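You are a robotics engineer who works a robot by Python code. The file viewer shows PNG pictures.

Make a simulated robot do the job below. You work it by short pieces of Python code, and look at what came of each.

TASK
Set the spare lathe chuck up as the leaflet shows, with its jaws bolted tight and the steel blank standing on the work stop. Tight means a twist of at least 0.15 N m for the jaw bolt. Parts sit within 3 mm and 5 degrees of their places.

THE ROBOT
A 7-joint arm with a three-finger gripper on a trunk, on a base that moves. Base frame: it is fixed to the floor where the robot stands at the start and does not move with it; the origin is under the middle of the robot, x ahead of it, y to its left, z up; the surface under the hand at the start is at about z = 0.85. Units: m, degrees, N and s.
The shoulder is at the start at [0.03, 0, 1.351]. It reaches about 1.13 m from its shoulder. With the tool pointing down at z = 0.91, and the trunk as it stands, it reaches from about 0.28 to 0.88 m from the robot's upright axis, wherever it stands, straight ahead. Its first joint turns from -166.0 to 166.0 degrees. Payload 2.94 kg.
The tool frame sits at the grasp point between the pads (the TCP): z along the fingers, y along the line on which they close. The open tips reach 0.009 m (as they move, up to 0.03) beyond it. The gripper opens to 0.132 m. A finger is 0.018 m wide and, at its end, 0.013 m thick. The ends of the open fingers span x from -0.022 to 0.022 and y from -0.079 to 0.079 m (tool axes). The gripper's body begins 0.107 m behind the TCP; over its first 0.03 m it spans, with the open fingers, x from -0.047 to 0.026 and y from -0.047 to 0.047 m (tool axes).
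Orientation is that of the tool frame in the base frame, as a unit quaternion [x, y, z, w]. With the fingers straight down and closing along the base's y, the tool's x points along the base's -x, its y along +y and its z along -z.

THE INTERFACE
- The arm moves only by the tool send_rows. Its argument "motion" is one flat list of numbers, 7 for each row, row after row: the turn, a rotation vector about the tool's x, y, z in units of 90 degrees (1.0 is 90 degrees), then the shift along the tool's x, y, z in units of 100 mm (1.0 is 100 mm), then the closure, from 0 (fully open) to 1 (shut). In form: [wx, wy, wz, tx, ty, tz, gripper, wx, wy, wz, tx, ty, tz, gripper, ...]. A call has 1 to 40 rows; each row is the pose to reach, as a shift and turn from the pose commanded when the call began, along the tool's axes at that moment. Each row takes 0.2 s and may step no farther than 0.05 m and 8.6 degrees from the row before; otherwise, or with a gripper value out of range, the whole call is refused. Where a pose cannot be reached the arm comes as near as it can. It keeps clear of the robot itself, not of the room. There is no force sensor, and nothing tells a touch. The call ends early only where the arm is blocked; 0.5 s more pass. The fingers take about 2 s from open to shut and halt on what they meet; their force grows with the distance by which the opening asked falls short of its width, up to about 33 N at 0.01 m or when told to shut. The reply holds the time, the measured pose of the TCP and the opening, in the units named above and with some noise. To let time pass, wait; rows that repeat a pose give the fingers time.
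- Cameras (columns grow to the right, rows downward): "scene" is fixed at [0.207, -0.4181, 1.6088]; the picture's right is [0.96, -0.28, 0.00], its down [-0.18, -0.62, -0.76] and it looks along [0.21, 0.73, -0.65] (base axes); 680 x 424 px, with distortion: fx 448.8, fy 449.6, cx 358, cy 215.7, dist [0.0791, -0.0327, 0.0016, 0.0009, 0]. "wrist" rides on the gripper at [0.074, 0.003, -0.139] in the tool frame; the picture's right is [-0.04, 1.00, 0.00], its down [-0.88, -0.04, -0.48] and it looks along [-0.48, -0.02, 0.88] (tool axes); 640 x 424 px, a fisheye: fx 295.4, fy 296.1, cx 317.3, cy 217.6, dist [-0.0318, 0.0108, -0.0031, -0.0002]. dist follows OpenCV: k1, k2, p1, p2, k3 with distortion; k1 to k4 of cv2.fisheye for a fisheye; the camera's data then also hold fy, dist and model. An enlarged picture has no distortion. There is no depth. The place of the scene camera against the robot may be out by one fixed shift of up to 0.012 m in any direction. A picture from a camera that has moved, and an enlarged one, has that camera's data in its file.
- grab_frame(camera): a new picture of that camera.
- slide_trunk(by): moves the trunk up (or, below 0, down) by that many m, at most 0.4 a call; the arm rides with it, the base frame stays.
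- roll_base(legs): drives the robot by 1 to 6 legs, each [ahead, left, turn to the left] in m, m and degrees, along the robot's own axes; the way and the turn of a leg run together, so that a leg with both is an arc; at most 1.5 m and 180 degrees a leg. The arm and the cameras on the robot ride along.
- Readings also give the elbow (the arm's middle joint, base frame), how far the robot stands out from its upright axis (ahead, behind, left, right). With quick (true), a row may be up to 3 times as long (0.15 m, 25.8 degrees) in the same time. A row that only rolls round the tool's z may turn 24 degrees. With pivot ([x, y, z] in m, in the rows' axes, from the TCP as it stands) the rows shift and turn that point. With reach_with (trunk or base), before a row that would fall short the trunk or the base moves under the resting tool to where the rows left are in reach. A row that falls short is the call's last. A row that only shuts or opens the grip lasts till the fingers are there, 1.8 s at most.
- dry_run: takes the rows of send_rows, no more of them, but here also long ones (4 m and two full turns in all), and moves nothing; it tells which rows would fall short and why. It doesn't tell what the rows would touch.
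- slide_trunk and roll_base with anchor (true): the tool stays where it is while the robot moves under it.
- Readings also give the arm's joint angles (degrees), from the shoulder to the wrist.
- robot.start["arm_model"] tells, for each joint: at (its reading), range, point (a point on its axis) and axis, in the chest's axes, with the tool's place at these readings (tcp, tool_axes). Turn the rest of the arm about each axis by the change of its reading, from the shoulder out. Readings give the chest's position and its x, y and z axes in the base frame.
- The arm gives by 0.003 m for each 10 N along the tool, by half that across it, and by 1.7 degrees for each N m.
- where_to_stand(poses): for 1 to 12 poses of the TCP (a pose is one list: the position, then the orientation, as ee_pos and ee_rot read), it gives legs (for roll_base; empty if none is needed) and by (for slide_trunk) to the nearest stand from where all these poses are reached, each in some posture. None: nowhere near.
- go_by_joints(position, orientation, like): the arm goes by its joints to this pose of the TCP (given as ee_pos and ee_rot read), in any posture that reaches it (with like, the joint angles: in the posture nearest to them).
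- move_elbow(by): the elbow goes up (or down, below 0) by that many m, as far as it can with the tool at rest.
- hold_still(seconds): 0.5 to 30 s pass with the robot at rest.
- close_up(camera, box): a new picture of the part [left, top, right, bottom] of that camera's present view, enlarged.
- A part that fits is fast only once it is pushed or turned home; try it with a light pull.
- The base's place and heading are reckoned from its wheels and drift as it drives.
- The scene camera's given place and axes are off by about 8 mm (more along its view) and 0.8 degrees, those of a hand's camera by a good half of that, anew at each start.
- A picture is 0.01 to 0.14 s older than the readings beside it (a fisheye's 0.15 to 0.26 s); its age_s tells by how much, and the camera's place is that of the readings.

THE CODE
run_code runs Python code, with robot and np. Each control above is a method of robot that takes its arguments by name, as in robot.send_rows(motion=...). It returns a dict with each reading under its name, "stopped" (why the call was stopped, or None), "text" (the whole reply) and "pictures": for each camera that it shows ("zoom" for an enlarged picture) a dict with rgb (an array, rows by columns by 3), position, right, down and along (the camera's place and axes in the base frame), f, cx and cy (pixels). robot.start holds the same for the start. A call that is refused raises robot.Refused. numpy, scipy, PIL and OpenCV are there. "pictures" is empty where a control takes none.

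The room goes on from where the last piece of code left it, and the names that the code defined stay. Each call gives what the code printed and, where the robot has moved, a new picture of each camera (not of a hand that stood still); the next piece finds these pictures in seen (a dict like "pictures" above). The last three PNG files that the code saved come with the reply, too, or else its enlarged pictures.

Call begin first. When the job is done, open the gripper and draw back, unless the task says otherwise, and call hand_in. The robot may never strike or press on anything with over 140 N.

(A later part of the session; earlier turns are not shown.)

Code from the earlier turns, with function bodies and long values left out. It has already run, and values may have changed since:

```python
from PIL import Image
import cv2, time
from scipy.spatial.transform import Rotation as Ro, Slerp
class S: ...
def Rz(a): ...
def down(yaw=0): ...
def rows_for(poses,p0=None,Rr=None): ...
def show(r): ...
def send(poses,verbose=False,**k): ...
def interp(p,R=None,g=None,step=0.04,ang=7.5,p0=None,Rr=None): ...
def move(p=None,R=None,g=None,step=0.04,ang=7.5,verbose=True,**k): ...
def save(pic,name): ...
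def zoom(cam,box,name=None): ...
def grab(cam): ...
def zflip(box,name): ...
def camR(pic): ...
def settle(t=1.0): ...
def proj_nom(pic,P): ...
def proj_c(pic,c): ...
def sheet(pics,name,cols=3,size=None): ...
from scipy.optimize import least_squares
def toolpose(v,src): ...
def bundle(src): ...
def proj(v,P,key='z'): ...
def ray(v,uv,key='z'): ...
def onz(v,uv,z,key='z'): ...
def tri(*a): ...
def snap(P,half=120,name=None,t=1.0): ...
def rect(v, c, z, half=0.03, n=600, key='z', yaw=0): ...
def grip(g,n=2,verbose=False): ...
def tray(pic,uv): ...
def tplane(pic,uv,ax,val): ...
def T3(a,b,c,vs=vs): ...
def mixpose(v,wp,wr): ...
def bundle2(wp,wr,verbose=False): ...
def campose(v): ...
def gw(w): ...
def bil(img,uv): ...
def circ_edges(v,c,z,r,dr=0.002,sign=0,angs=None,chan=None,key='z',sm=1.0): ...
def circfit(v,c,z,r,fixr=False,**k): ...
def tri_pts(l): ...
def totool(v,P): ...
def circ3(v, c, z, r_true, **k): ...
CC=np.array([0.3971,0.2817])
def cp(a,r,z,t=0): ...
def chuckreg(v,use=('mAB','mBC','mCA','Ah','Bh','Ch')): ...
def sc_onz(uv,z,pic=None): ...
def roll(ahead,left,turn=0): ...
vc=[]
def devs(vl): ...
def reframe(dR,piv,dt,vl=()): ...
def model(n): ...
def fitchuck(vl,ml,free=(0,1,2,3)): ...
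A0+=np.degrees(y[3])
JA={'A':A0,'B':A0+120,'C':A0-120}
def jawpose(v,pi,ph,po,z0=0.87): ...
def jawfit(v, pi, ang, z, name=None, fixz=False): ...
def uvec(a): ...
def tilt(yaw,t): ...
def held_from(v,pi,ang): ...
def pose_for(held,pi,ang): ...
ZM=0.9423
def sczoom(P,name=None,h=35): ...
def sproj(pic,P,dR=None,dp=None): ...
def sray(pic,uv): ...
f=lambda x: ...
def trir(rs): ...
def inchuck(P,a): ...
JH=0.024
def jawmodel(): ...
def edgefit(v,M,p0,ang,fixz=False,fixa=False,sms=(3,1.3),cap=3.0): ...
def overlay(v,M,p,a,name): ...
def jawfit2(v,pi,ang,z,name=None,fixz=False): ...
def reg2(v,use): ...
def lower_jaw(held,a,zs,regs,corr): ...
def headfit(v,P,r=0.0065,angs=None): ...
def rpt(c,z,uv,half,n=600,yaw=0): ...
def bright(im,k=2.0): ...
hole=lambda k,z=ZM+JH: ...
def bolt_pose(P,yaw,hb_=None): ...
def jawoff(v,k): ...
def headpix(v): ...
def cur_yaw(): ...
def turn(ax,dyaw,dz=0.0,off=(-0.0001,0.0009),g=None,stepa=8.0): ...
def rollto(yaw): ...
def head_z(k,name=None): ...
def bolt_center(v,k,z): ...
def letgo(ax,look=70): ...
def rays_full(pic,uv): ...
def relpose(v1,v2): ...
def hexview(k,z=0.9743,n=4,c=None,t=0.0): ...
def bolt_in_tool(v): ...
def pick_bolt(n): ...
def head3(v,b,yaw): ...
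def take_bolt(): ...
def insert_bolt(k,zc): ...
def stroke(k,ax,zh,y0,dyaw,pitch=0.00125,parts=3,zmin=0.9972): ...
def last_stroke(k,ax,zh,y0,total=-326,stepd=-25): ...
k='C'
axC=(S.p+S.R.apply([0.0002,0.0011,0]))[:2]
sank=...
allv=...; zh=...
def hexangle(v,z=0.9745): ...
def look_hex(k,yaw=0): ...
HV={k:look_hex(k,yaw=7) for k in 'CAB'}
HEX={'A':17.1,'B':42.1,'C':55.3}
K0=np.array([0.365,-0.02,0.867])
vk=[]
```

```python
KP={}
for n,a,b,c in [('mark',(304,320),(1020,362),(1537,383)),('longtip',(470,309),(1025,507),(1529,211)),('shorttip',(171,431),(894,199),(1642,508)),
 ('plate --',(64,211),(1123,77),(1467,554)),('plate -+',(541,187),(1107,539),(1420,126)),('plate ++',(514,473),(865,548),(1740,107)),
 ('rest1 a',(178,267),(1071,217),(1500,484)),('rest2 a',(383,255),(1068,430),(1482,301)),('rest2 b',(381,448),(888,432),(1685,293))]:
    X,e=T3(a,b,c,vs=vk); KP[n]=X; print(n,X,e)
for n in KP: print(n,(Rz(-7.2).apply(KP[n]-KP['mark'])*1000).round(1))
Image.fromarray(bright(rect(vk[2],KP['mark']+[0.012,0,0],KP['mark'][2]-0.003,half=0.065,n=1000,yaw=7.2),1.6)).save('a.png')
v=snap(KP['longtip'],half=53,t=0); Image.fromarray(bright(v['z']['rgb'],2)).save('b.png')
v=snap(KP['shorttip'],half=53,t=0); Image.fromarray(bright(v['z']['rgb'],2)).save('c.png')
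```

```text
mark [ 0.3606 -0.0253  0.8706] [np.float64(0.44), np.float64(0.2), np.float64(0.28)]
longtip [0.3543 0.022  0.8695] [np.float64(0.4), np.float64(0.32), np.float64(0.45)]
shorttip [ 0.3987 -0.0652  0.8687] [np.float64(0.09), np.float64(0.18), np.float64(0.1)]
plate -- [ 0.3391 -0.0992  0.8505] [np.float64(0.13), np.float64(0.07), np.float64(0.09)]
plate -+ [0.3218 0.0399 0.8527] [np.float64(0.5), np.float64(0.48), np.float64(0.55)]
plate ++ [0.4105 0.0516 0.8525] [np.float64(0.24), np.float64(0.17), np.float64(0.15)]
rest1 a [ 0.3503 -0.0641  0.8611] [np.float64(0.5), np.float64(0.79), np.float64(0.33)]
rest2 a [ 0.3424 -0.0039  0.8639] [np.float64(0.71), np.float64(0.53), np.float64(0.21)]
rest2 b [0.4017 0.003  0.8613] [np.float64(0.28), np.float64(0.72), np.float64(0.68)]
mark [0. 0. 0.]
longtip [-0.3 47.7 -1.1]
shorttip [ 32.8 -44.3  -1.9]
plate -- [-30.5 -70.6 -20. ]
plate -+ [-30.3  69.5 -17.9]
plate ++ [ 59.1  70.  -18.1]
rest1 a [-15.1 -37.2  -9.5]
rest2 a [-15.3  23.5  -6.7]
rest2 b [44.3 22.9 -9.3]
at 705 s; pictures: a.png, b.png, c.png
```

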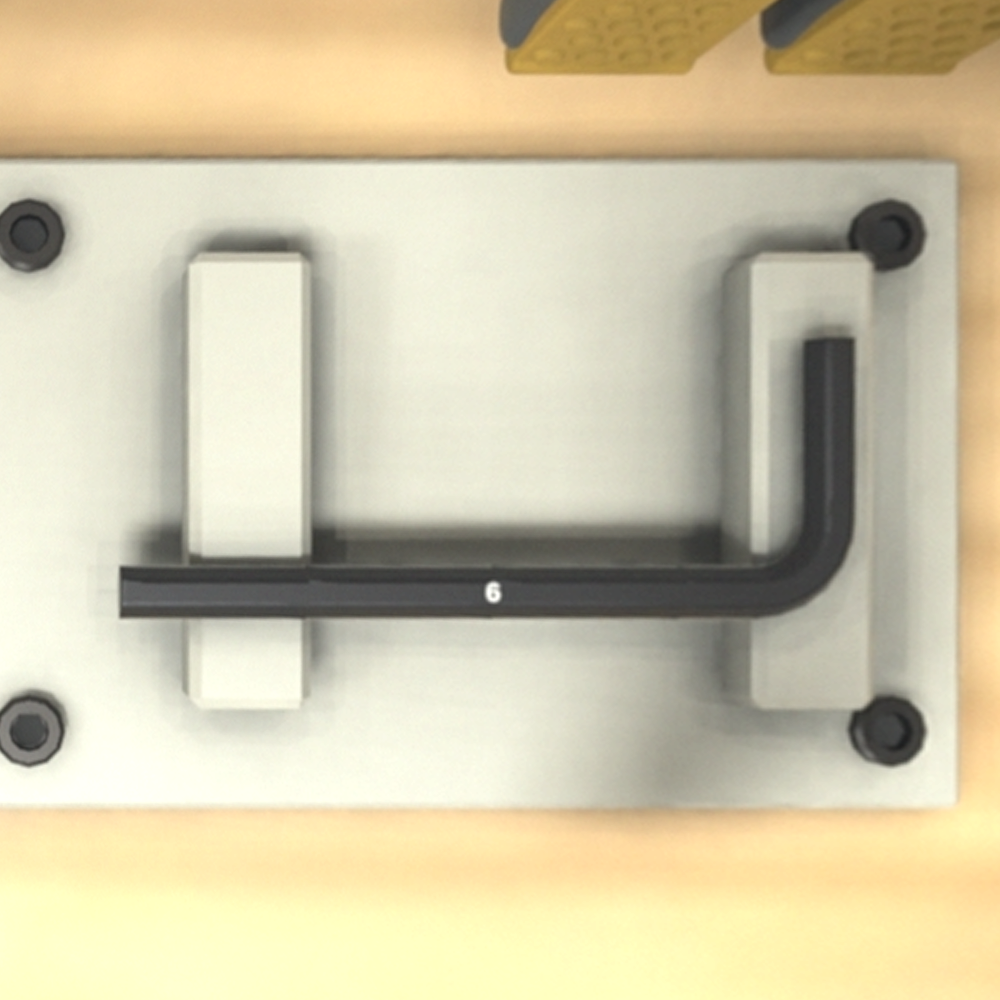

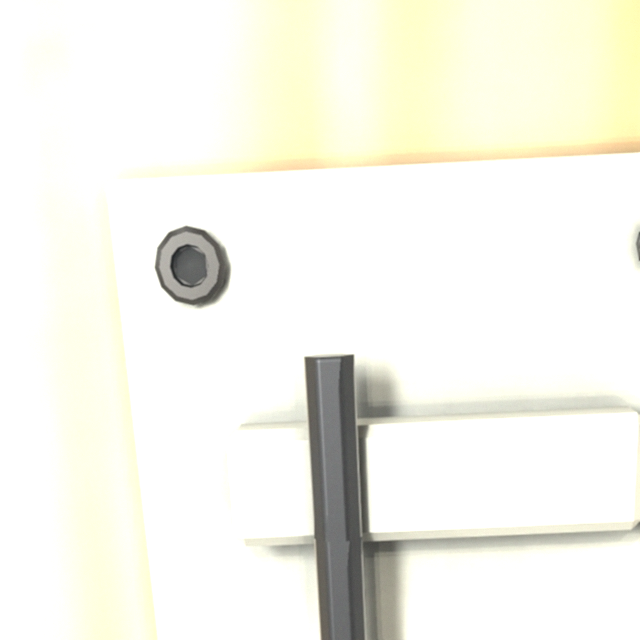

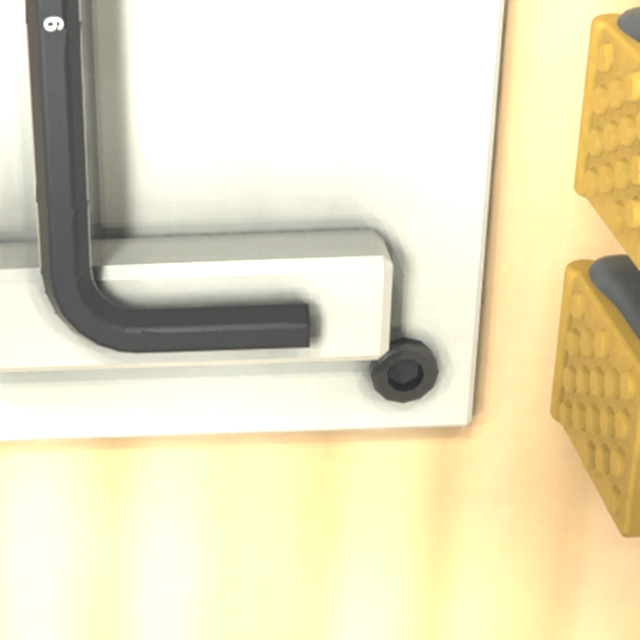

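```python
def frame(e1,e2): 
    e1=np.array(e1,float); e2=np.array(e2,float); return Ro.from_matrix(np.c_[e1,e2,np.cross(e1,e2)])
KO=np.array([0.3606,-0.0253,0.8675])-0.0437*uvec(97.2); KR=frame(uvec(97.2),uvec(7.2))
zt=np.array([0,0.5,np.cos(np.pi/6)]); xt=np.array([-1.0,0,0]); R_kt=Ro.from_matrix(np.c_[xt,np.cross(zt,xt),zt]); p_kt=np.array([0.0387,0,0])-0.0225*zt
def tool_from_key(O,R): return O+R.apply(p_kt),R*R_kt
def key_use(k,psi,tipz,dxy=(0,0)): 
    return hole(k,tipz+0.033)+np.r_[dxy,0],frame(uvec(psi),[0,0,-1])
pp,Rp=tool_from_key(KO,KR); print(pp,Rp.as_matrix().T)
move([0.365,-0.03,1.0],down(7),ang=8,g=gw(0.013),verbose=False); move(None,down(97),ang=8,verbose=False)
hover=pp-Rp.apply([0,0,0.05])
seqp=[(hover,Rp,S.g),(pp,Rp,S.g),(pp+[0,0,0.2],Rp,S.g)]
print(robot.dry_run(motion=rows_for(seqp))['text'])
for k,psi in [('C',175.3),('A',197.1),('A',137.1),('B',162.1)]:
    l=[seqp[-1]]+[tool_from_key(*key_use(k,psi+d,z))+(S.g,) for d,z in [(0,1.04),(0,0.97),(-35,0.97)]]
    print(k,psi,robot.dry_run(motion=rows_for(l))['text'])
move(hover,Rp,step=0.025,ang=6)
v=snap(KO+KR.apply([0.03,0.005,0]),half=110)
im=bright(v['z']['rgb'],1.3)
def drawkey(im,v,O,R):
    for P in ([[0.012,0,0],[0.0922,0,0]],[[0,0.012,0],[0,0.033,0]]):
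        cv2.polylines(im,[(proj(v,O+R.apply(P))*16).astype(np.int32)],False,(255,0,0),1,cv2.LINE_AA,4)
    return im
Image.fromarray(drawkey(im,v,KO,KR)).save('a.png')
```

```text
[ 0.3501 -0.0317  0.887 ] [[ 0.1253 -0.9921  0.    ]
 [-0.8592 -0.1085 -0.5   ]
 [ 0.4961  0.0627 -0.866 ]]
would fall short: row 1, 2, 3 (row 1: joint 3, 7 at its end (1 is at the shoulder); short by 0.027 m and 11.0 degrees; another posture of the arm reaches the last pose; with reach_with the robot looks for a place from which the rows are in reach)
C 175.3 would fall short: row 1, 2 (row 1: joint 3, 7 at its end (1 is at the shoulder); short by 0.013 m and 5.0 degrees; another posture of the arm reaches the last pose; with reach_with the robot looks for a place from which the rows are in reach)
A 197.1 would fall short: row 1, 2 (row 1: joint 3, 7 at its end (1 is at the shoulder); short by 0.013 m and 5.0 degrees; another posture of the arm reaches the last pose; with reach_with the robot looks for a place from which the rows are in reach)
A 137.1 would fall short: row 1 (row 1: joint 3, 7 at its end (1 is at the shoulder); short by 0.013 m and 5.0 degrees; another posture of the arm reaches the last pose; with reach_with the robot looks for a place from which the rows are in reach)
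B 162.1 would fall short: row 1, 2 (row 1: joint 3, 7 at its end (1 is at the shoulder); short by 0.013 m and 5.0 degrees; another posture of the arm reaches the last pose; with reach_with the robot looks for a place from which the rows are in reach)
t 712.8 pos [0.3393, -0.0393, 0.9544] rot [0.737, -0.655, 0.113, -0.127] w 0.0127 stop None J [61.0, 17.7, 92.3, 17.1, 24.9, 47.8, -173.8]
at 714 s; pictures: scene, wrist, a.png
```

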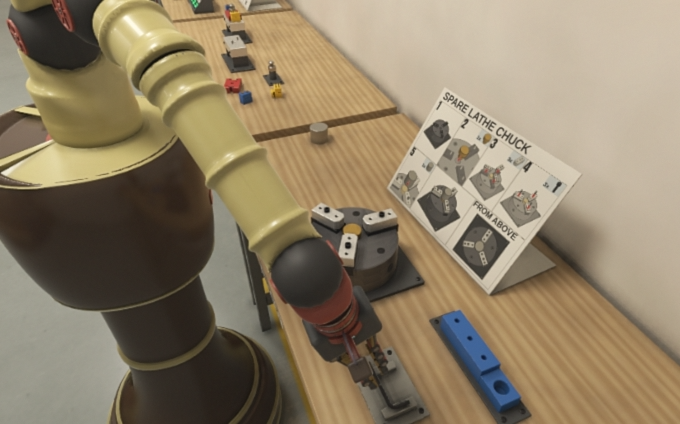

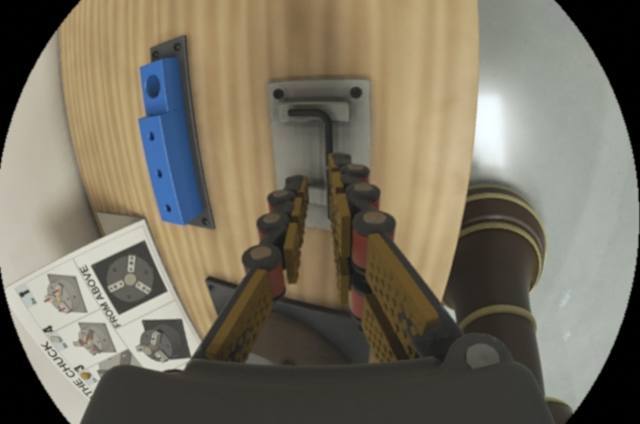

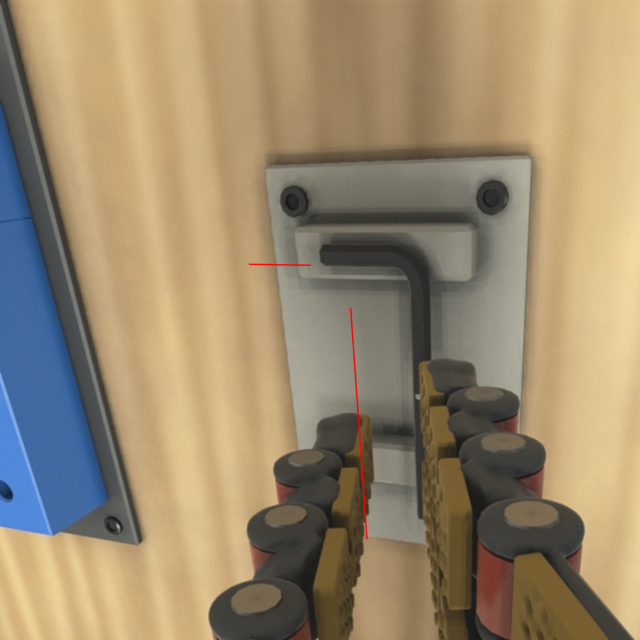

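```python
def send(poses,verbose=False,**k):
    r=robot.send_rows(motion=rows_for(poses),**k); S.last=r
    if r['stopped'] or 'short' in r['text']:
        print('NOT REACHED',r['text']); resync(); raise RuntimeError('not reached')
    S.p=np.array(poses[-1][0],float); S.R=poses[-1][1]; S.g=poses[-1][2]
    if verbose: show(r)
    return r
OFF=np.array([0.0005,-0.0053,0.001]); OFFR=Ro.from_rotvec([0,0,-0.33],degrees=True)
def resync():
    r=settle(1.0); v=dict(r=r,full=grab('wrist'),cmd=(np.array(r['ee_pos']),Ro.from_quat(r['ee_rot'])))
    p,R=mixpose(v,(.5,.5),(.5,.5)); S.p=p-OFF; S.R=OFFR.inv()*R
ps=interp(hover,Rp,step=0.025,ang=6,p0=np.array([0.365,-0.03,1.0]),Rr=down(97)); resync()
for q in ps: print((S.p-q[0])*1000,(S.R*q[1].inv()).as_rotvec(degrees=True))
print([onz(vc[2],uv,0,'full').round(2) for uv in [(72,350),(45,350),(55,320),(10,230)]])
print([onz(vk[2],uv,0,'full').round(2) for uv in [(50,330),(25,300),(5,200)]])
```

```text
[-19.2749  -3.3789 -34.9468] [  1.7382 -14.5354   0.063 ]
[-12.6519  -2.5782 -23.3279] [ 1.1218 -9.5736  0.0274]
[ -6.029   -1.7776 -11.7091] [ 0.5054 -4.6117 -0.0082]
[ 0.5939 -0.9769 -0.0902] [-0.1108  0.3502 -0.0437]
[ 7.2168 -0.1763 11.5287] [-0.727   5.312  -0.0791]
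[13.8397  0.6244 23.1475] [-1.3431 10.2739 -0.1145]
[array([-2.25, -2.23,  0.  ]), array([-3.22, -2.69,  0.  ]), array([-2.17, -1.69,  0.  ]), array([-2.19, -0.62,  0.  ])]
[array([-2.24, -2.1 ,  0.  ]), array([-2.43, -1.73,  0.  ]), array([-1.88, -0.6 ,  0.  ])]
at 715 s; pictures: scene, wrist
```

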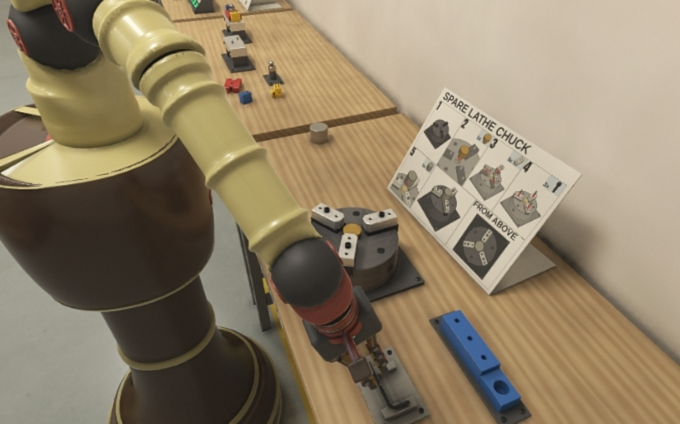

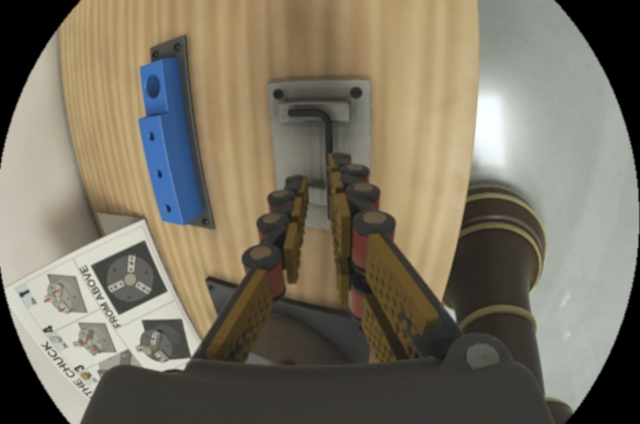

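```python
S.p,S.R=ps[3][0].copy(),ps[3][1]
move([0.37,-0.03,1.03],down(80),step=0.03,ang=6)
vt=[snap(K0,half=100)]
move([0.50,0.30,1.15],down(0),verbose=False); vt.append(snap(K0,half=100)); print(devs(vt).round(2))
roll(-0.18,-0.345)
vc=[]
for yaw in [7,-83,97]:
    if not vc: move([0.38,0.25,1.12],verbose=False)
    move(cp(0,0,1.04),down(yaw),g=0,verbose=False,ang=8); vc.append(snap(cp(0,0,0.95),half=135)); S.yaw=yaw
sheet([v['z'] for v in vc],'a.png'); print(devs(vc).round(2))
for v in vc: print([(n,proj(v,model(n))[0].round(0)) for n in ['mAB','mBC','mCA']])
```

```text
t 716.3 pos [0.3708, -0.0352, 1.0303] rot [-0.639, 0.769, 0.0, -0.004] w 0.0127 stop None J [51.3, 20.8, 78.0, 20.9, -0.4, 60.0, -130.6]
[[ 0.85 -5.55  0.64 -0.16  0.22 -0.49]
 [ 4.5  -6.41  0.33 -0.16  0.1  -0.79]]
clock: 725.0
ee_pos: [0.3232, -0.0467, 1.15]
ee_rot: [0.008, 1.0, 0.0, -0.001]
grip_width: 0.0127
joint angles: [20.0, -6.8, 84.1, 39.6, 0.1, 63.0, -19.3]
elbow: [-0.0429, 0.0887, 1.5717]
trunk travel left (down, up): [-0.405, 0.135]
robot x, y, heading: [-0.2592, 0.1577, -0.2]
stands out: [0.646, 0.295, 0.296, 0.27]
chest position: [-0.2588, 0.1561, 1.3411]
chest axes: [[1.0, -0.0016, -0.004], [0.0016, 1.0, 0.0007], [0.004, -0.0007, 1.0]]
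cmd [ 0.3206 -0.0385  1.15  ] [0.0017 1.     0.     0.    ] meas [0.3256, -0.0443, 1.1505] [0.008, 1.0, -0.001, -0.002] [-0.2591, 0.1578, -0.2]
NOT REACHED clock: 738.5
ee_pos: [0.4036, 0.2732, 1.0407]
ee_rot: [0.988, 0.153, -0.002, 0.0]
grip_width: 0.132
joint angles: [-10.4, 14.2, 71.1, 40.4, 0.1, 54.2, 172.7]
elbow: [0.0465, 0.2065, 1.5199]
out of reach, approached as far as the arm can: row 11 (row 11: joint 7 at its end (1 is at the shoulder); short by 0.0 m and 7.0 degrees)
joints allow a turn about the tool's z of: [0.0, -340.0]
trunk travel left (down, up): [-0.39, 0.15]
robot x, y, heading: [-0.2592, 0.1578, -0.2]
stands out: [0.761, 0.294, 0.301, 0.27]
chest position: [-0.2555, 0.1597, 1.3246]
chest axes: [[1.0, -0.0016, -0.0053], [0.0016, 1.0, -0.0018], [0.0054, 0.0018, 1.0]]
Traceback (most recent call last):
  File "code75", line 10, in <module>
    move(cp(0,0,1.04),down(yaw),g=0,verbose=False,ang=8); vc.append(snap(cp(0,0,0.95),half=135)); S.yaw=yaw
    ~~~~^^^^^^^^^^^^^^^^^^^^^^^^^^^^^^^^^^^^^^^^^^^^^^^^
  File "code2", line 41, in move
    r=send(ps[i:i+40],**k)
  File "code74", line 5, in send
    print('NOT REACHED',r['text']); resync(); raise RuntimeError('not reached')
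                                              ^^^^^^^^^^^^^^^^^^^^^^^^^^^^^^^^^
RuntimeError: not reached
at 740 s; pictures: scene, wrist, 1099_zoom.png, 1107_zoom.png, 1111_zoom.png
```

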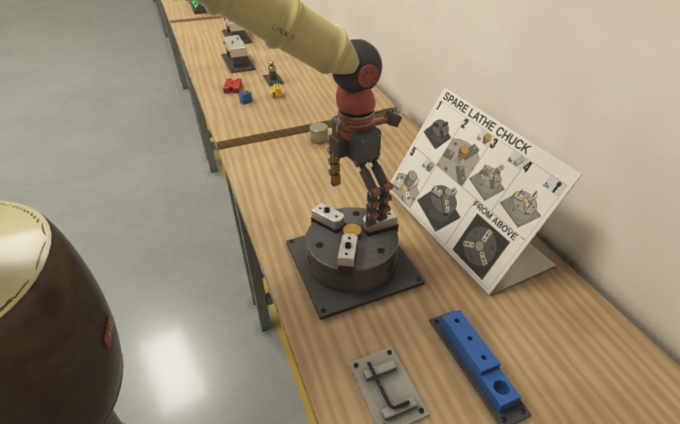

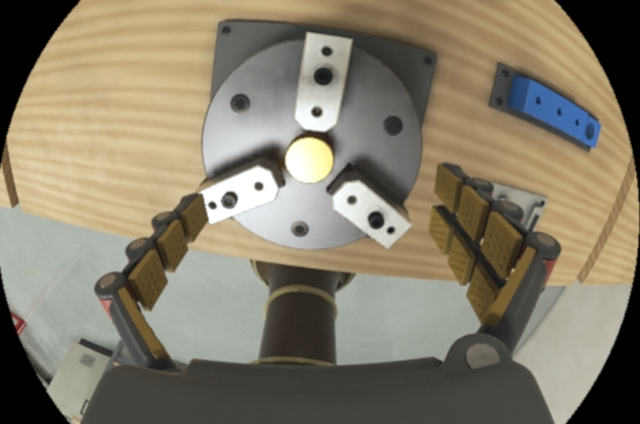

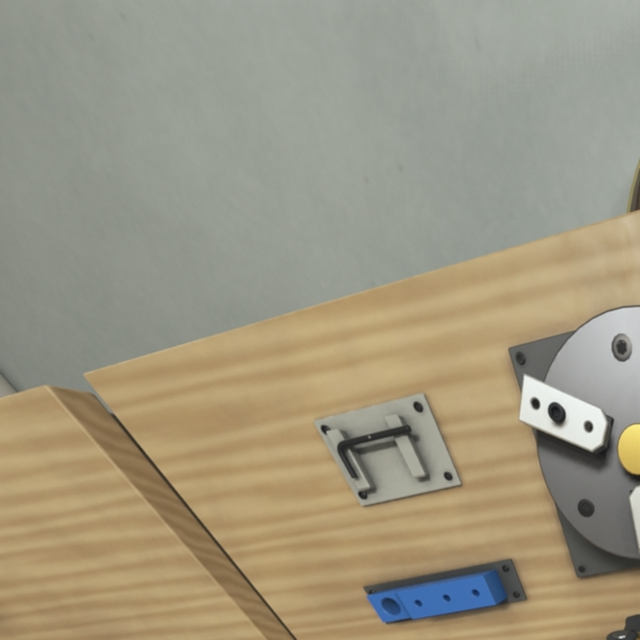

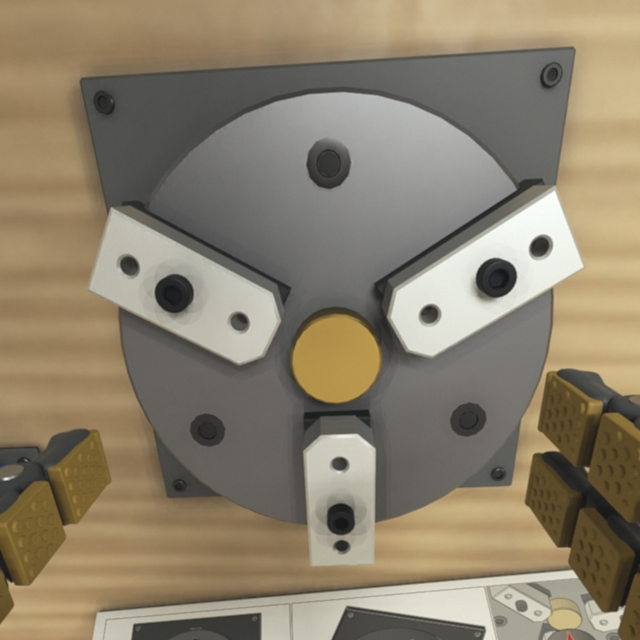

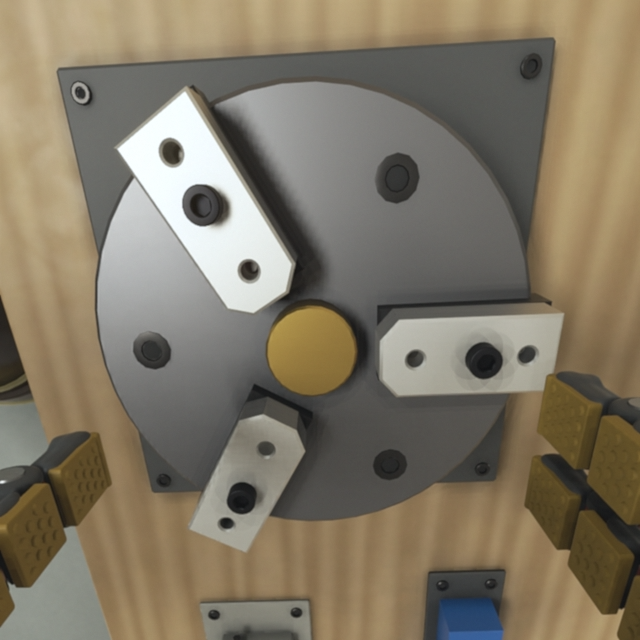

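```python
print(devs(vc).round(2))
vc=[]
for yaw in [-83,7,97]:
    move(cp(0,0,1.04),down(yaw),g=0,verbose=False,ang=8); vc.append(snap(cp(0,0,0.95),half=135)); S.yaw=yaw
sheet([v['z'] for v in vc],'a.png'); D=devs(vc); print(D.round(2))
reframe(Ro.from_rotvec(D[:,3:].mean(0)-[-0.05,0.0,-0.16],degrees=True),cp(0,0,1.04),np.zeros(3),vc); print(devs(vc).round(2))
for v in vc: print([(n,proj(v,model(n))[0].round(0)) for n in ['mAB','mBC','mCA']])
```

```text
[[ 8.24 -7.72 -0.84 -0.02  0.21 -0.56]
 [ 6.65 -8.44  0.18 -0.31 -0.02 -0.4 ]]
[[ 1.44 -4.96  1.33  0.3  -0.17 -0.34]
 [ 1.05 -4.76  1.04 -0.09  0.09 -0.61]
 [ 1.2  -5.39  1.56  0.    0.16 -0.46]]
[[ 1.44 -4.96  1.33  0.18 -0.2  -0.03]
 [ 1.05 -4.76  1.04 -0.21  0.06 -0.3 ]
 [ 1.2  -5.39  1.56 -0.12  0.13 -0.15]]
[('mAB', array([405., 200.])), ('mBC', array([164., 365.])), ('mCA', array([397., 476.]))]
[('mAB', array([452., 425.])), ('mBC', array([310., 176.])), ('mCA', array([196., 436.]))]
[('mAB', array([256., 480.])), ('mBC', array([481., 350.])), ('mCA', array([224., 208.]))]
at 751 s; pictures: scene, wrist, a.png
```

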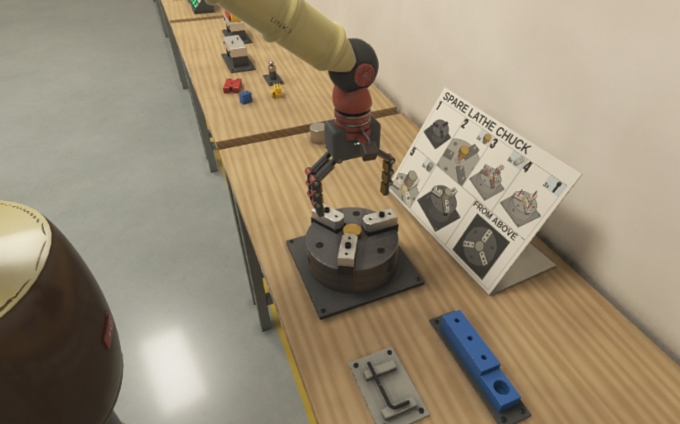

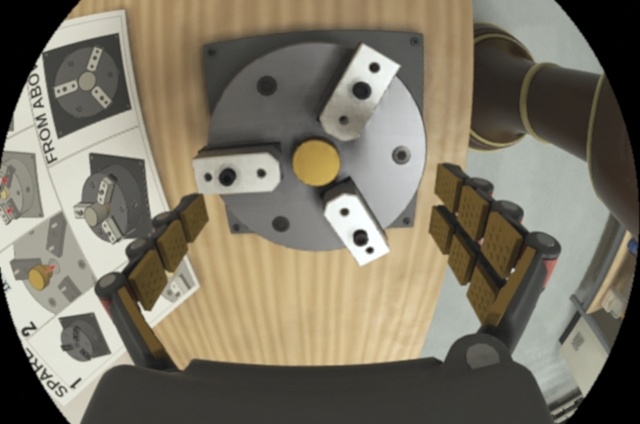

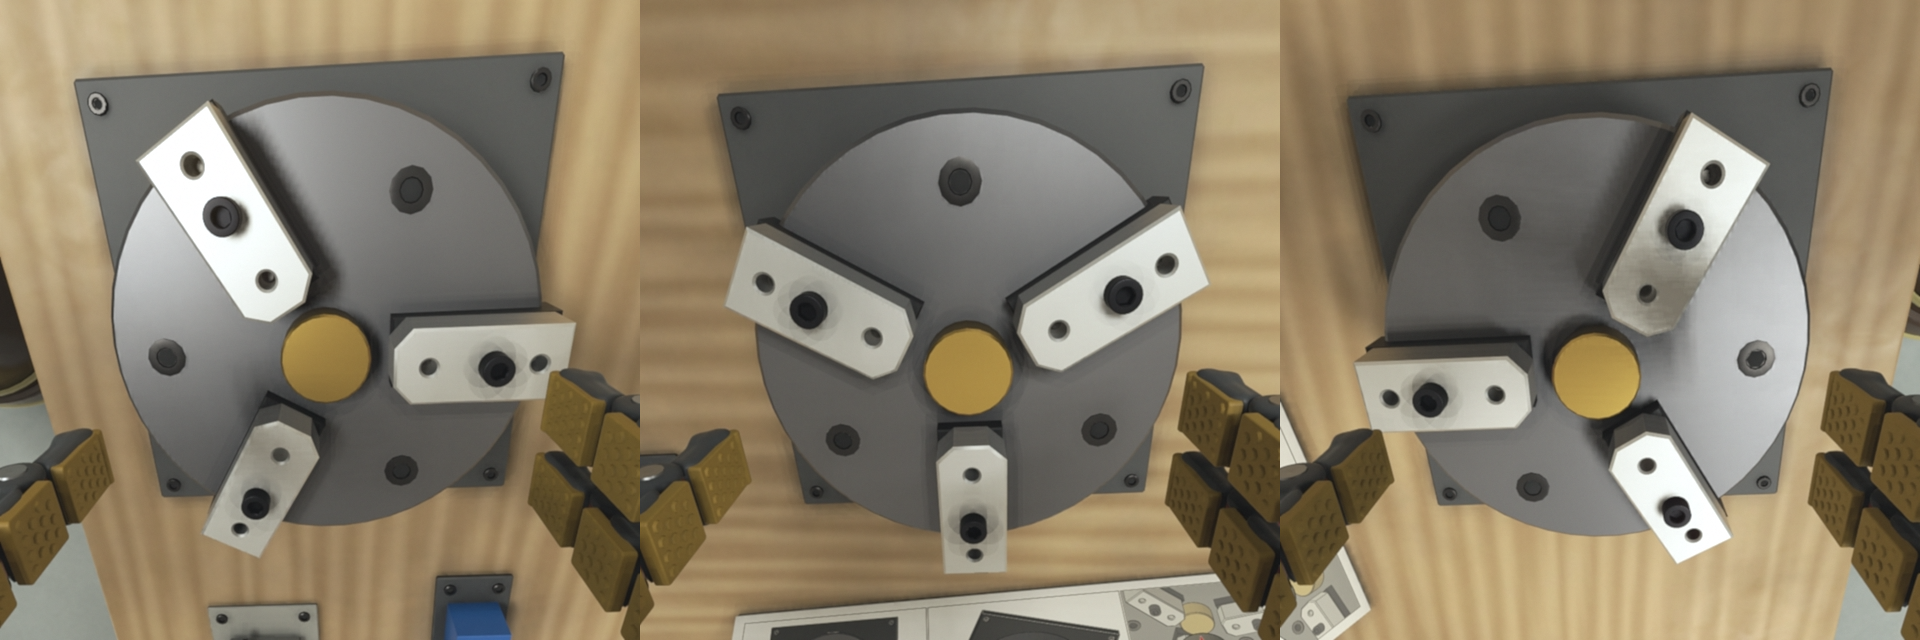

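```python
_model=model
def model(n):
    if n[0]=='j': return cp(JA[n[1]],{'i':0.0434,'o':0.0888}[n[2]],ZM+JH)
    if n[0]=='h': return hole(n[1],0.9743)
    return _model(n)
man=[dict(mAB=(411,189),mBC=(167,357),mCA=(401,470),jAi=(429,367),jAo=(540,363),jBi=(267,279),jBo=(192,164),jCi=(280,456),jCo=(240,529)),
dict(mAB=(1099,429),mBC=(960,181),mCA=(843,440),jAi=(972,474),jAo=(975,554),jBi=(1058,329),jBo=(1167,263),jCi=(872,337),jCo=(763,282)),
dict(mAB=(1532,487),mBC=(1756,358),mCA=(1499,217),jAi=(1495,394),jAo=(1390,398),jBi=(1647,465),jBo=(1693,534),jCi=(1648,293),jCo=(1712,173))]
for v,m in zip(vc,man): fitchuck([v],[m])
y=fitchuck(vc,man)
reframe(Ro.identity(),[0,0,0],-y[:3],vc); dA=np.degrees(y[3]); OFF=devs(vc)[:,:3].mean(0)/1000; OFFR=Ro.from_rotvec([-0.05,0,-0.16],degrees=True)
A0+=dA; JA={'A':A0,'B':A0+120,'C':A0-120}; HEX={k:h+dA for k,h in HEX.items()}
KO=Rz(dA).apply(KO-np.r_[CC,0])+np.r_[CC,0]; KR=Rz(dA)*KR
for n in man[0]: 
    X,e=tri(*[(v,np.array(m[n])%640) for v,m in zip(vc,man)]); print(n,((X-model(n))*1000).round(1))
for k,l in dict(A=[(497,370),(973,532),(1429,402)],B=[(222,216),(1124,297),(1677,517)],C=[(254,508),(807,313),(1686,229)]).items():
    print('head',k,T3(*l,vs=vc))
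res=[circfit(v,CC,0.950,0.0198,sign=-1,chan=[0.6,0.6,-0.6]) for v in vc]; print('stop',tri_pts([(v,r[0]) for v,r in zip(vc,res)]))
pp,Rp=tool_from_key(KO,KR); hover=pp-Rp.apply([0,0,0.05])
seqp=[(np.array([0.365,-0.03,1.04]),down(97),S.g),(hover,Rp,S.g),(pp,Rp,S.g),(pp+[0,0,0.2],Rp,S.g)]
print(robot.dry_run(motion=rows_for(seqp))['text'])
```

```text
d mm [1.76 4.03 0.56] deg -0.18 rms 0.66
d mm [1.29 3.83 1.  ] deg -0.03 rms 0.7
d mm [1.65 3.66 1.23] deg -0.0 rms 0.7
d mm [1.6  3.9  0.59] deg -0.07 rms 0.81
mAB [ 0.2  0.3 -0.4]
mBC [-0.1  0.  -0.7]
mCA [ 0.4 -0.1 -0.6]
jAi [-0.3  0.5 -0. ]
jAo [-0.2  0.3  0.2]
jBi [ 0.3  0.1 -0.7]
jBo [ 0.2  0.4 -0.9]
jCi [-0.2 -0.4  0.3]
jCo [-0.3 -0.7 -0.6]
head A (array([0.4659, 0.2905, 0.9742]), [np.float64(0.49), np.float64(0.38), np.float64(0.11)])
head B (array([0.3555, 0.3373, 0.9749]), [np.float64(0.45), np.float64(0.55), np.float64(0.48)])
head C (array([0.3702, 0.2177, 0.975 ]), [np.float64(0.34), np.float64(0.5), np.float64(0.36)])
stop (array([0.3973, 0.2823, 0.9502]), [np.float64(0.12), np.float64(0.26), np.float64(0.15)])
would fall short: row 2, 3 (row 2: joint 3, 7 at its end (1 is at the shoulder); short by 0.008 m and 2.0 degrees; another posture of the arm reaches the last pose; with reach_with the robot looks for a place from which the rows are in reach)
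at 751 s; pictures: scene, wrist
```

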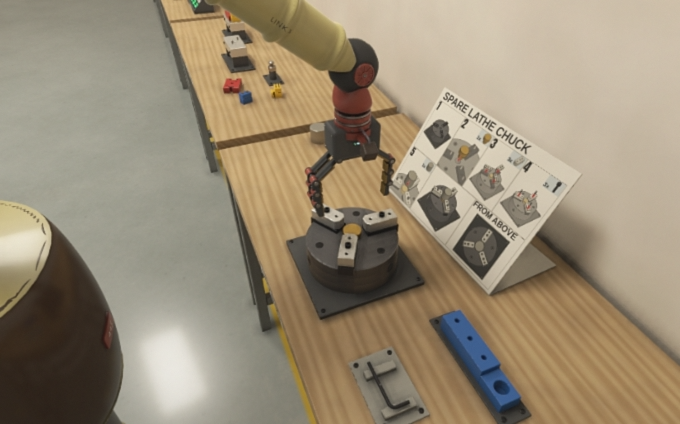

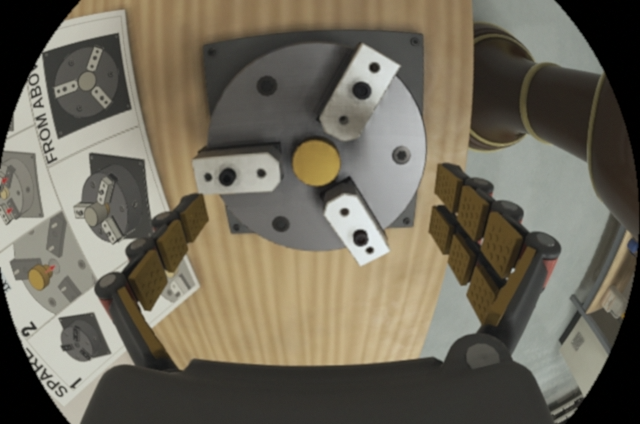

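```python
AM=robot.start['arm_model']
def fk(q):
    R=Ro.identity(); t=np.zeros(3); pts=[]
    for i in range(7):
        ax=np.array(AM['axis'][i]); ax/=np.linalg.norm(ax); p=np.array(AM['point'][i]); pts.append(R.apply(p)+t)
        r=Ro.from_rotvec(ax*np.radians(q[i]-AM['at'][i])); t=R.apply(p-r.apply(p))+t; R=R*r
    return R.apply(AM['tcp'])+t,R*Ro.from_matrix(np.array(AM['tool_axes']).T),pts
r=S.last; q=r['joint angles']; p,R,pts=fk(q); print(p+r['chest position'],r['ee_pos'],R.as_quat(),r['ee_rot'])
def ik(p,R,chest,q0,j3=75):
    def f(q):
        pp_,RR,_=fk(q); return np.r_[(pp_+chest-p)*1000,(RR*R.inv()).as_rotvec(degrees=True)*5,(q[2]-j3)*0.05]
    s=least_squares(f,q0); return s.x,np.abs(s.fun[:6]).max()
def path(chest,poses,q0,j3=75):
    q=np.array(q0,float); out=[]; p0,R0_=poses[0]; q,e=ik(p0,R0_,chest,q,j3)
    for p,R in poses[1:]:
        Q=[]
        for pp_,RR,_ in interp(p,R,0,step=0.1,ang=15,p0=p0,Rr=R0_): q,e=ik(pp_,RR,chest,q,j3); Q.append(q)
        Q=np.array(Q); out.append((q.round(0),round(e,1),np.abs(Q[:,5]).min().round(0),np.abs(Q[:,6]).max().round(0))); p0,R0_=p,R
    return out
for chest in [(-0.257,0.158,1.33),(-0.257,0.158,1.12),(-0.26,0.0,1.2)]:
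    print('chest',chest)
    poses=[(np.array([0.365,-0.03,1.04]),down(97)),(pp,Rp),(np.array([0.37,0,1.1]),down(97)),tool_from_key(*key_use('C',140,1.05)),tool_from_key(*key_use('C',175,0.97)),tool_from_key(*key_use('C',235,0.97)),tool_from_key(*key_use('A',197,0.97)),tool_from_key(*key_use('A',165,0.97)),tool_from_key(*key_use('B',222,0.97)),tool_from_key(*key_use('B',162,0.97))]
    for o in path(np.array(chest),poses,q): print(o)
```

```text
[0.3948 0.2777 1.048 ] [0.398, 0.2756, 1.0416] [-0.7468  0.665  -0.0014  0.0027] [0.746, -0.666, -0.001, 0.001]
chest (-0.257, 0.158, 1.33)
(array([  25.,   20.,   75.,   62.,  101.,   15., -220.]), np.float64(0.0), np.float64(15.0), np.float64(220.0))
(array([  15.,    6.,   75.,   41.,   -0.,   58., -112.]), np.float64(0.0), np.float64(19.0), np.float64(145.0))
(array([ -21.,   64.,   56.,  -17.,  -33.,  128., -127.]), np.float64(0.0), np.float64(71.0), np.float64(127.0))
(array([ -28.,   88.,   75.,  -71.,  -55.,  118., -161.]), np.float64(0.0), np.float64(118.0), np.float64(161.0))
(array([ -25.,  133.,   75., -133.,  -51.,   73., -209.]), np.float64(0.0), np.float64(73.0), np.float64(209.0))
(array([ -32.,   80.,   75.,  -59.,  -58.,  100., -167.]), np.float64(0.0), np.float64(85.0), np.float64(197.0))
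(array([ -28.,   84.,   26.,   -2.,  -44.,  114., -139.]), np.float64(0.1), np.float64(100.0), np.float64(150.0))
(array([ -41.,  115.,   75., -112.,  -60.,   95., -191.]), np.float64(0.0), np.float64(95.0), np.float64(191.0))
(array([ -34.,   68.,   60.,  -18.,  -37.,  119., -131.]), np.float64(0.0), np.float64(104.0), np.float64(182.0))
chest (-0.257, 0.158, 1.12)
(array([  25.,   -9.,   75.,   72.,   44.,   22., -160.]), np.float64(0.0), np.float64(22.0), np.float64(160.0))
(array([  15.,   -4.,   75.,   26.,   -0.,   83., -112.]), np.float64(0.0), np.float64(39.0), np.float64(128.0))
(array([ -21.,   49.,   56.,  -16.,  -42.,  141., -140.]), np.float64(0.0), np.float64(95.0), np.float64(140.0))
(array([ -28.,   75.,   75.,  -80.,  -67.,  128., -183.]), np.float64(0.0), np.float64(128.0), np.float64(183.0))
(array([ -25.,  110.,   75., -140.,  -48.,   93., -232.]), np.float64(0.0), np.float64(93.0), np.float64(232.0))
(array([ -32.,   70.,   75.,  -70.,  -63.,  110., -187.]), np.float64(0.0), np.float64(99.0), np.float64(219.0))
(array([ -28.,   63.,   40.,   -9.,  -50.,  124., -151.]), np.float64(0.0), np.float64(113.0), np.float64(170.0))
(array([ -41.,   -9.,   75.,   66.,  -67.,   70., -142.]), np.float64(0.0), np.float64(70.0), np.float64(159.0))
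(array([ -34.,   48.,   68.,  -23.,  -44.,  131., -143.]), np.float64(0.0), np.float64(80.0), np.float64(143.0))
chest (-0.26, 0.0, 1.2)
(array([   6.,   -3.,   75.,   78.,   83.,    7., -185.]), np.float64(0.0), np.float64(7.0), np.float64(185.0))
(array([ -0.,  -5.,  75.,  40.,  -0.,  71., -97.]), np.float64(0.0), np.float64(25.0), np.float64(108.0))
(array([ -31.,   77.,   12.,    5.,  -27.,  141., -122.]), np.float64(0.2), np.float64(87.0), np.float64(122.0))
(array([ -39.,   53.,   71.,  -24.,  -46.,  120., -146.]), np.float64(0.0), np.float64(120.0), np.float64(146.0))
(array([ -41.,   -2.,   75.,   70.,  -80.,   58., -134.]), np.float64(0.0), np.float64(58.0), np.float64(140.0))
(array([ -41.,   60.,   57.,  -17.,  -55.,  106., -159.]), np.float64(0.0), np.float64(70.0), np.float64(159.0))
(array([ -37.,   93.,  -10.,   16.,  -42.,  123., -140.]), np.float64(23.6), np.float64(113.0), np.float64(153.0))
(array([ -52.,   87.,   75.,  -89.,  -63.,  107., -190.]), np.float64(0.0), np.float64(107.0), np.float64(190.0))
(array([ -43.,   89.,   -2.,   12.,  -34.,  132., -130.]), np.float64(0.5), np.float64(113.0), np.float64(178.0))
at 751 s; pictures: none, as the robot has not moved
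```

```python
LO=np.array([r[0] for r in AM['range']],float); HI=np.array([r[1] for r in AM['range']],float); LO[6]=-400; HI[6]=400
def ik(p,R,chest,q0,j3=75):
    def f(q):
        pp_,RR,_=fk(q); return np.r_[(pp_+chest-p)*1000,(RR*R.inv()).as_rotvec(degrees=True)*5,(q[2]-j3)*0.02]
    s=least_squares(f,np.clip(q0,LO+1,HI-1),bounds=(LO,HI),max_nfev=40); return s.x,np.abs(s.fun[:6]).max()
for cz in (1.33,1.0):
    chest=np.array([-0.257,0.158,cz]); print('chest',chest)
    q,e=ik(pp,Rp,chest,[20,0,75,60,20,40,-120]); print('pick',q.round(0),round(e,1))
    for k in 'CB':
        q=np.array([-25,0,75,60,-60,90,-150.])
        for psi in range(175,360,20):
            q,e=ik(*tool_from_key(*key_use(k,psi,0.97)),chest,q); print(k,psi,q.round(0),round(e,1))
```

```text
chest [-0.257  0.158  1.33 ]
pick [  25.   20.   75.   62.  101.   15. -220.] 0.0
C 175 [ -28.   37.   75.   19.  -46.   92. -129.] 0.0
C 195 [ -30.   24.   75.   45.  -60.   74. -126.] 0.0
C 215 [ -30.   15.   75.   65.  -81.   61. -119.] 0.0
C 235 [ -25.    9.   75.   80. -111.   53. -107.] 0.0
C 255 [ -14.    6.   75.   89. -147.   52.  -96.] 0.0
C 275 [  -8.  -10.   95.   76. -164.   40. -101.] 32.6
C 295 [  -9.  -12.   95.   72. -164.   29. -113.] 88.2
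C 315 [  -7.  -14.   95.   62. -164.    5. -131.] 132.2
C 335 [  19.   22.   75.   50. -103.  -62. -232.] 0.0
C 355 [  17.   34.   74.   26. -120.  -78. -224.] 0.0
B 175 [ -37.   49.   67.    8.  -41.  102. -129.] 0.0
B 195 [ -40.   32.   75.   29.  -52.   84. -129.] 0.0
B 215 [ -41.   21.   75.   53.  -68.   68. -124.] 0.0
B 235 [ -39.   13.   75.   71.  -92.   56. -115.] 0.0
B 255 [ -32.    8.   75.   84. -126.   51. -103.] 0.0
B 275 [ -19.    6.   75.   89. -164.   51.  -93.] 0.0
B 295 [ -20.  -10.   95.   73. -164.   35. -106.] 58.5
B 315 [ -20.  -12.   95.   67. -164.   19. -120.] 104.4
B 335 [   7.   18.   75.   59.  -90.  -55. -237.] 0.0
B 355 [   7.   28.   75.   37. -112.  -69. -227.] 0.0
chest [-0.257  0.158  1.   ]
pick [  25.  -21.   75.   69.   28.   34. -142.] 0.0
C 175 [ -28.    8.   74.   24.  -50.  109. -149.] 0.0
C 195 [ -30.   -9.   75.   48.  -57.   91. -152.] 0.0
C 215 [ -30.  -23.   75.   68.  -65.   72. -156.] 0.0
C 235 [ -25.  -36.   75.   83.  -75.   51. -162.] 0.0
C 255 [ -14.  -45.   75.   92.  -87.   25. -168.] 0.0
C 275 [   0.  -46.   75.   93.  -66.   -5. -207.] 0.0
C 295 [  12.  -38.   75.   85.  -96.  -31. -193.] 0.0
C 315 [  18.  -26.   75.   71. -107.  -54. -197.] 0.0
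C 335 [  19.  -12.   75.   52. -116.  -73. -199.] 0.0
C 355 [  17.    4.   75.   29. -122.  -92. -201.] 0.0
B 175 [ -37.   22.   55.   29.  -45.  115. -142.] 0.0
B 195 [ -40.    1.   75.   32.  -53.  101. -151.] 0.0
B 215 [ -41.  -14.   75.   55.  -60.   82. -154.] 0.0
B 235 [ -39.  -28.   75.   73.  -69.   63. -159.] 0.0
B 255 [ -32.  -39.   75.   86.  -80.   40. -165.] 0.0
B 275 [ -19.  -45.   75.   92.  -96.   12. -167.] 0.0
B 295 [  -6.  -42.   75.   89.  -88.  -17. -192.] 0.0
B 315 [   3.  -32.   75.   78. -101.  -41. -194.] 0.0
B 335 [   7.  -19.   75.   62. -111.  -62. -198.] 0.0
B 355 [   7.   -4.   75.   40. -119.  -81. -199.] 0.0
at 751 s; pictures: none, as the robot has not moved
```

```python
move([0.37,0.05,1.13],down(97),verbose=False); v1=snap(K0,half=100)
r=robot.slide_trunk(by=-0.28,anchor=True); print(r['text'])
v2=snap(K0,half=100); print(devs([v1,v2]).round(2)); print(relpose(v1,v2).round(2))
seqp=[(np.array([0.365,-0.03,1.02]),down(97),S.g),(hover,Rp,S.g),(pp,Rp,S.g),(pp+[0,0,0.2],Rp,S.g)]
print(robot.dry_run(motion=rows_for(seqp))['text'])
for k,psi in [('C',235.3),('A',197.1),('B',222.1)]:
    l=[(np.array([0.37,0.2,1.12]),down(97),S.g)]+[tool_from_key(*key_use(k,psi+d,z))+(S.g,) for d,z in [(0,1.04),(0,0.97),(-30,0.97)]]
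    print(k,psi,robot.dry_run(motion=rows_for(l))['text'])
```

```text
clock: 760.5
ee_pos: [0.3713, 0.0477, 1.1327]
ee_rot: [0.749, -0.662, 0.0, 0.001]
grip_width: 0.132
joint angles: [10.2, -3.2, 58.7, 46.0, 0.0, 78.3, -107.4]
elbow: [-0.0376, 0.1213, 1.4467]
out of reach, approached as far as the arm can: row 1
trunk travel left (down, up): [-0.194, 0.346]
robot x, y, heading: [-0.2592, 0.1578, -0.2]
stands out: [0.723, 0.295, 0.298, 0.27]
chest position: [-0.2577, 0.1579, 1.1286]
chest axes: [[1.0, -0.0016, -0.0045], [0.0016, 1.0, -0.0002], [0.0045, 0.0002, 1.0]]
[[ 1.69 -2.01  1.18 -0.05  0.15  0.08]
 [ 1.67 -1.77  2.05 -0.11  0.06  0.11]]
[-0.08 -0.2  -0.   -1.35  0.41  0.27 88.    0.08]
every row is in reach
C 235.3 every row is in reach
A 197.1 every row is in reach
B 222.1 every row is in reach
at 762 s; pictures: scene, wrist, 1134_zoom.png, 1138_zoom.png
```

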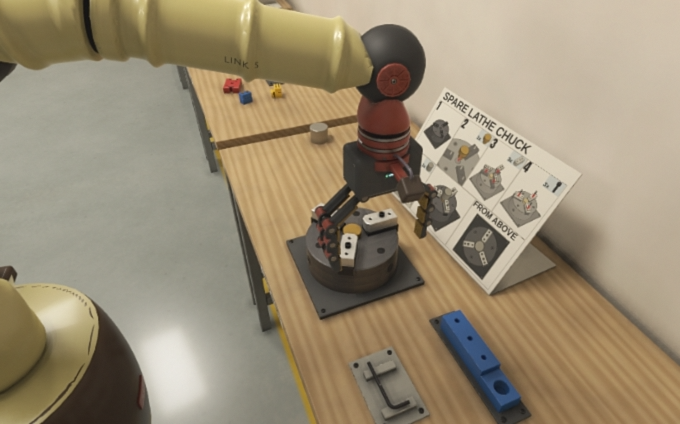

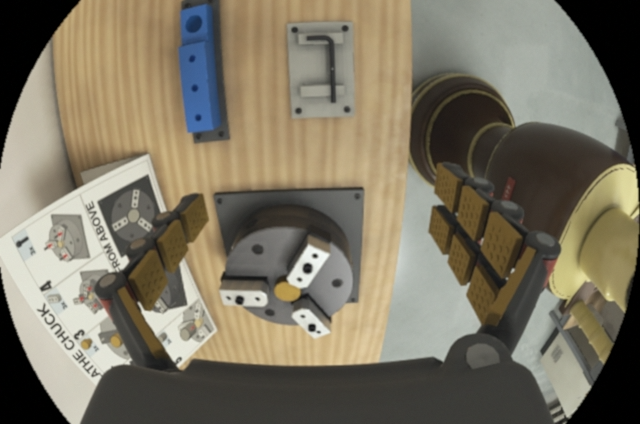

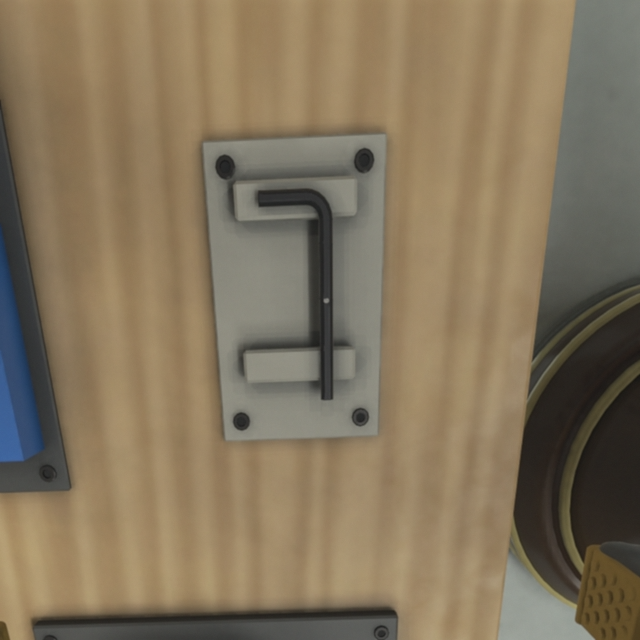

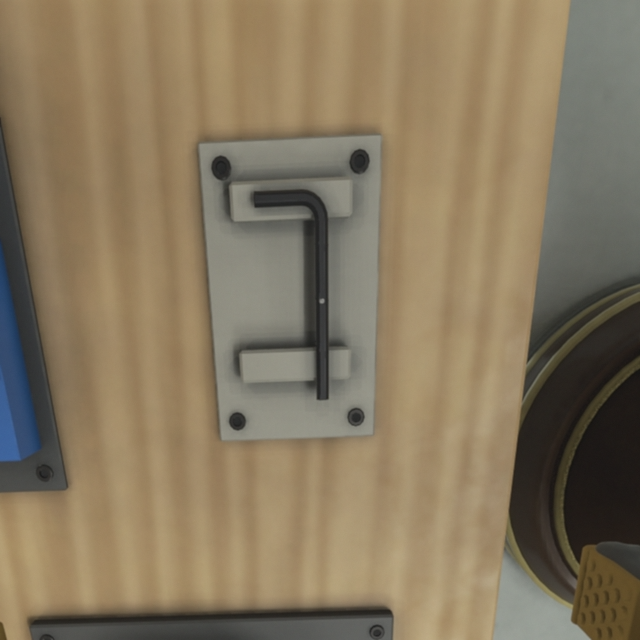

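```python
move([0.365,-0.03,0.95],down(97),g=gw(0.05),verbose=False,step=0.03)
va=snap(KO+KR.apply([0.03,0.005,0]),half=85)
hover=pp-Rp.apply([0,0,0.035])
move(hover,Rp,step=0.02,ang=5)
vb=snap(KO+KR.apply([0.03,0.005,0]),half=85)
sheet([drawkey(bright(v['z']['rgb'],1.4),v,KO,KR) for v in (va,vb)],'a.png',cols=2); print(devs([va,vb]).round(2))
```

```text
t 767.0 pos [0.3341, -0.0352, 0.9205] rot [0.726, -0.638, 0.172, -0.191] w 0.0504 stop None J [25.7, -22.1, 87.3, 65.0, 34.6, 28.2, -150.8]
[[ 2.88 -0.81  2.52 -0.13  0.03  0.25]
 [ 2.1  -1.06  2.82 -0.24  0.14  0.19]]
at 768 s; pictures: scene, wrist, a.png
```

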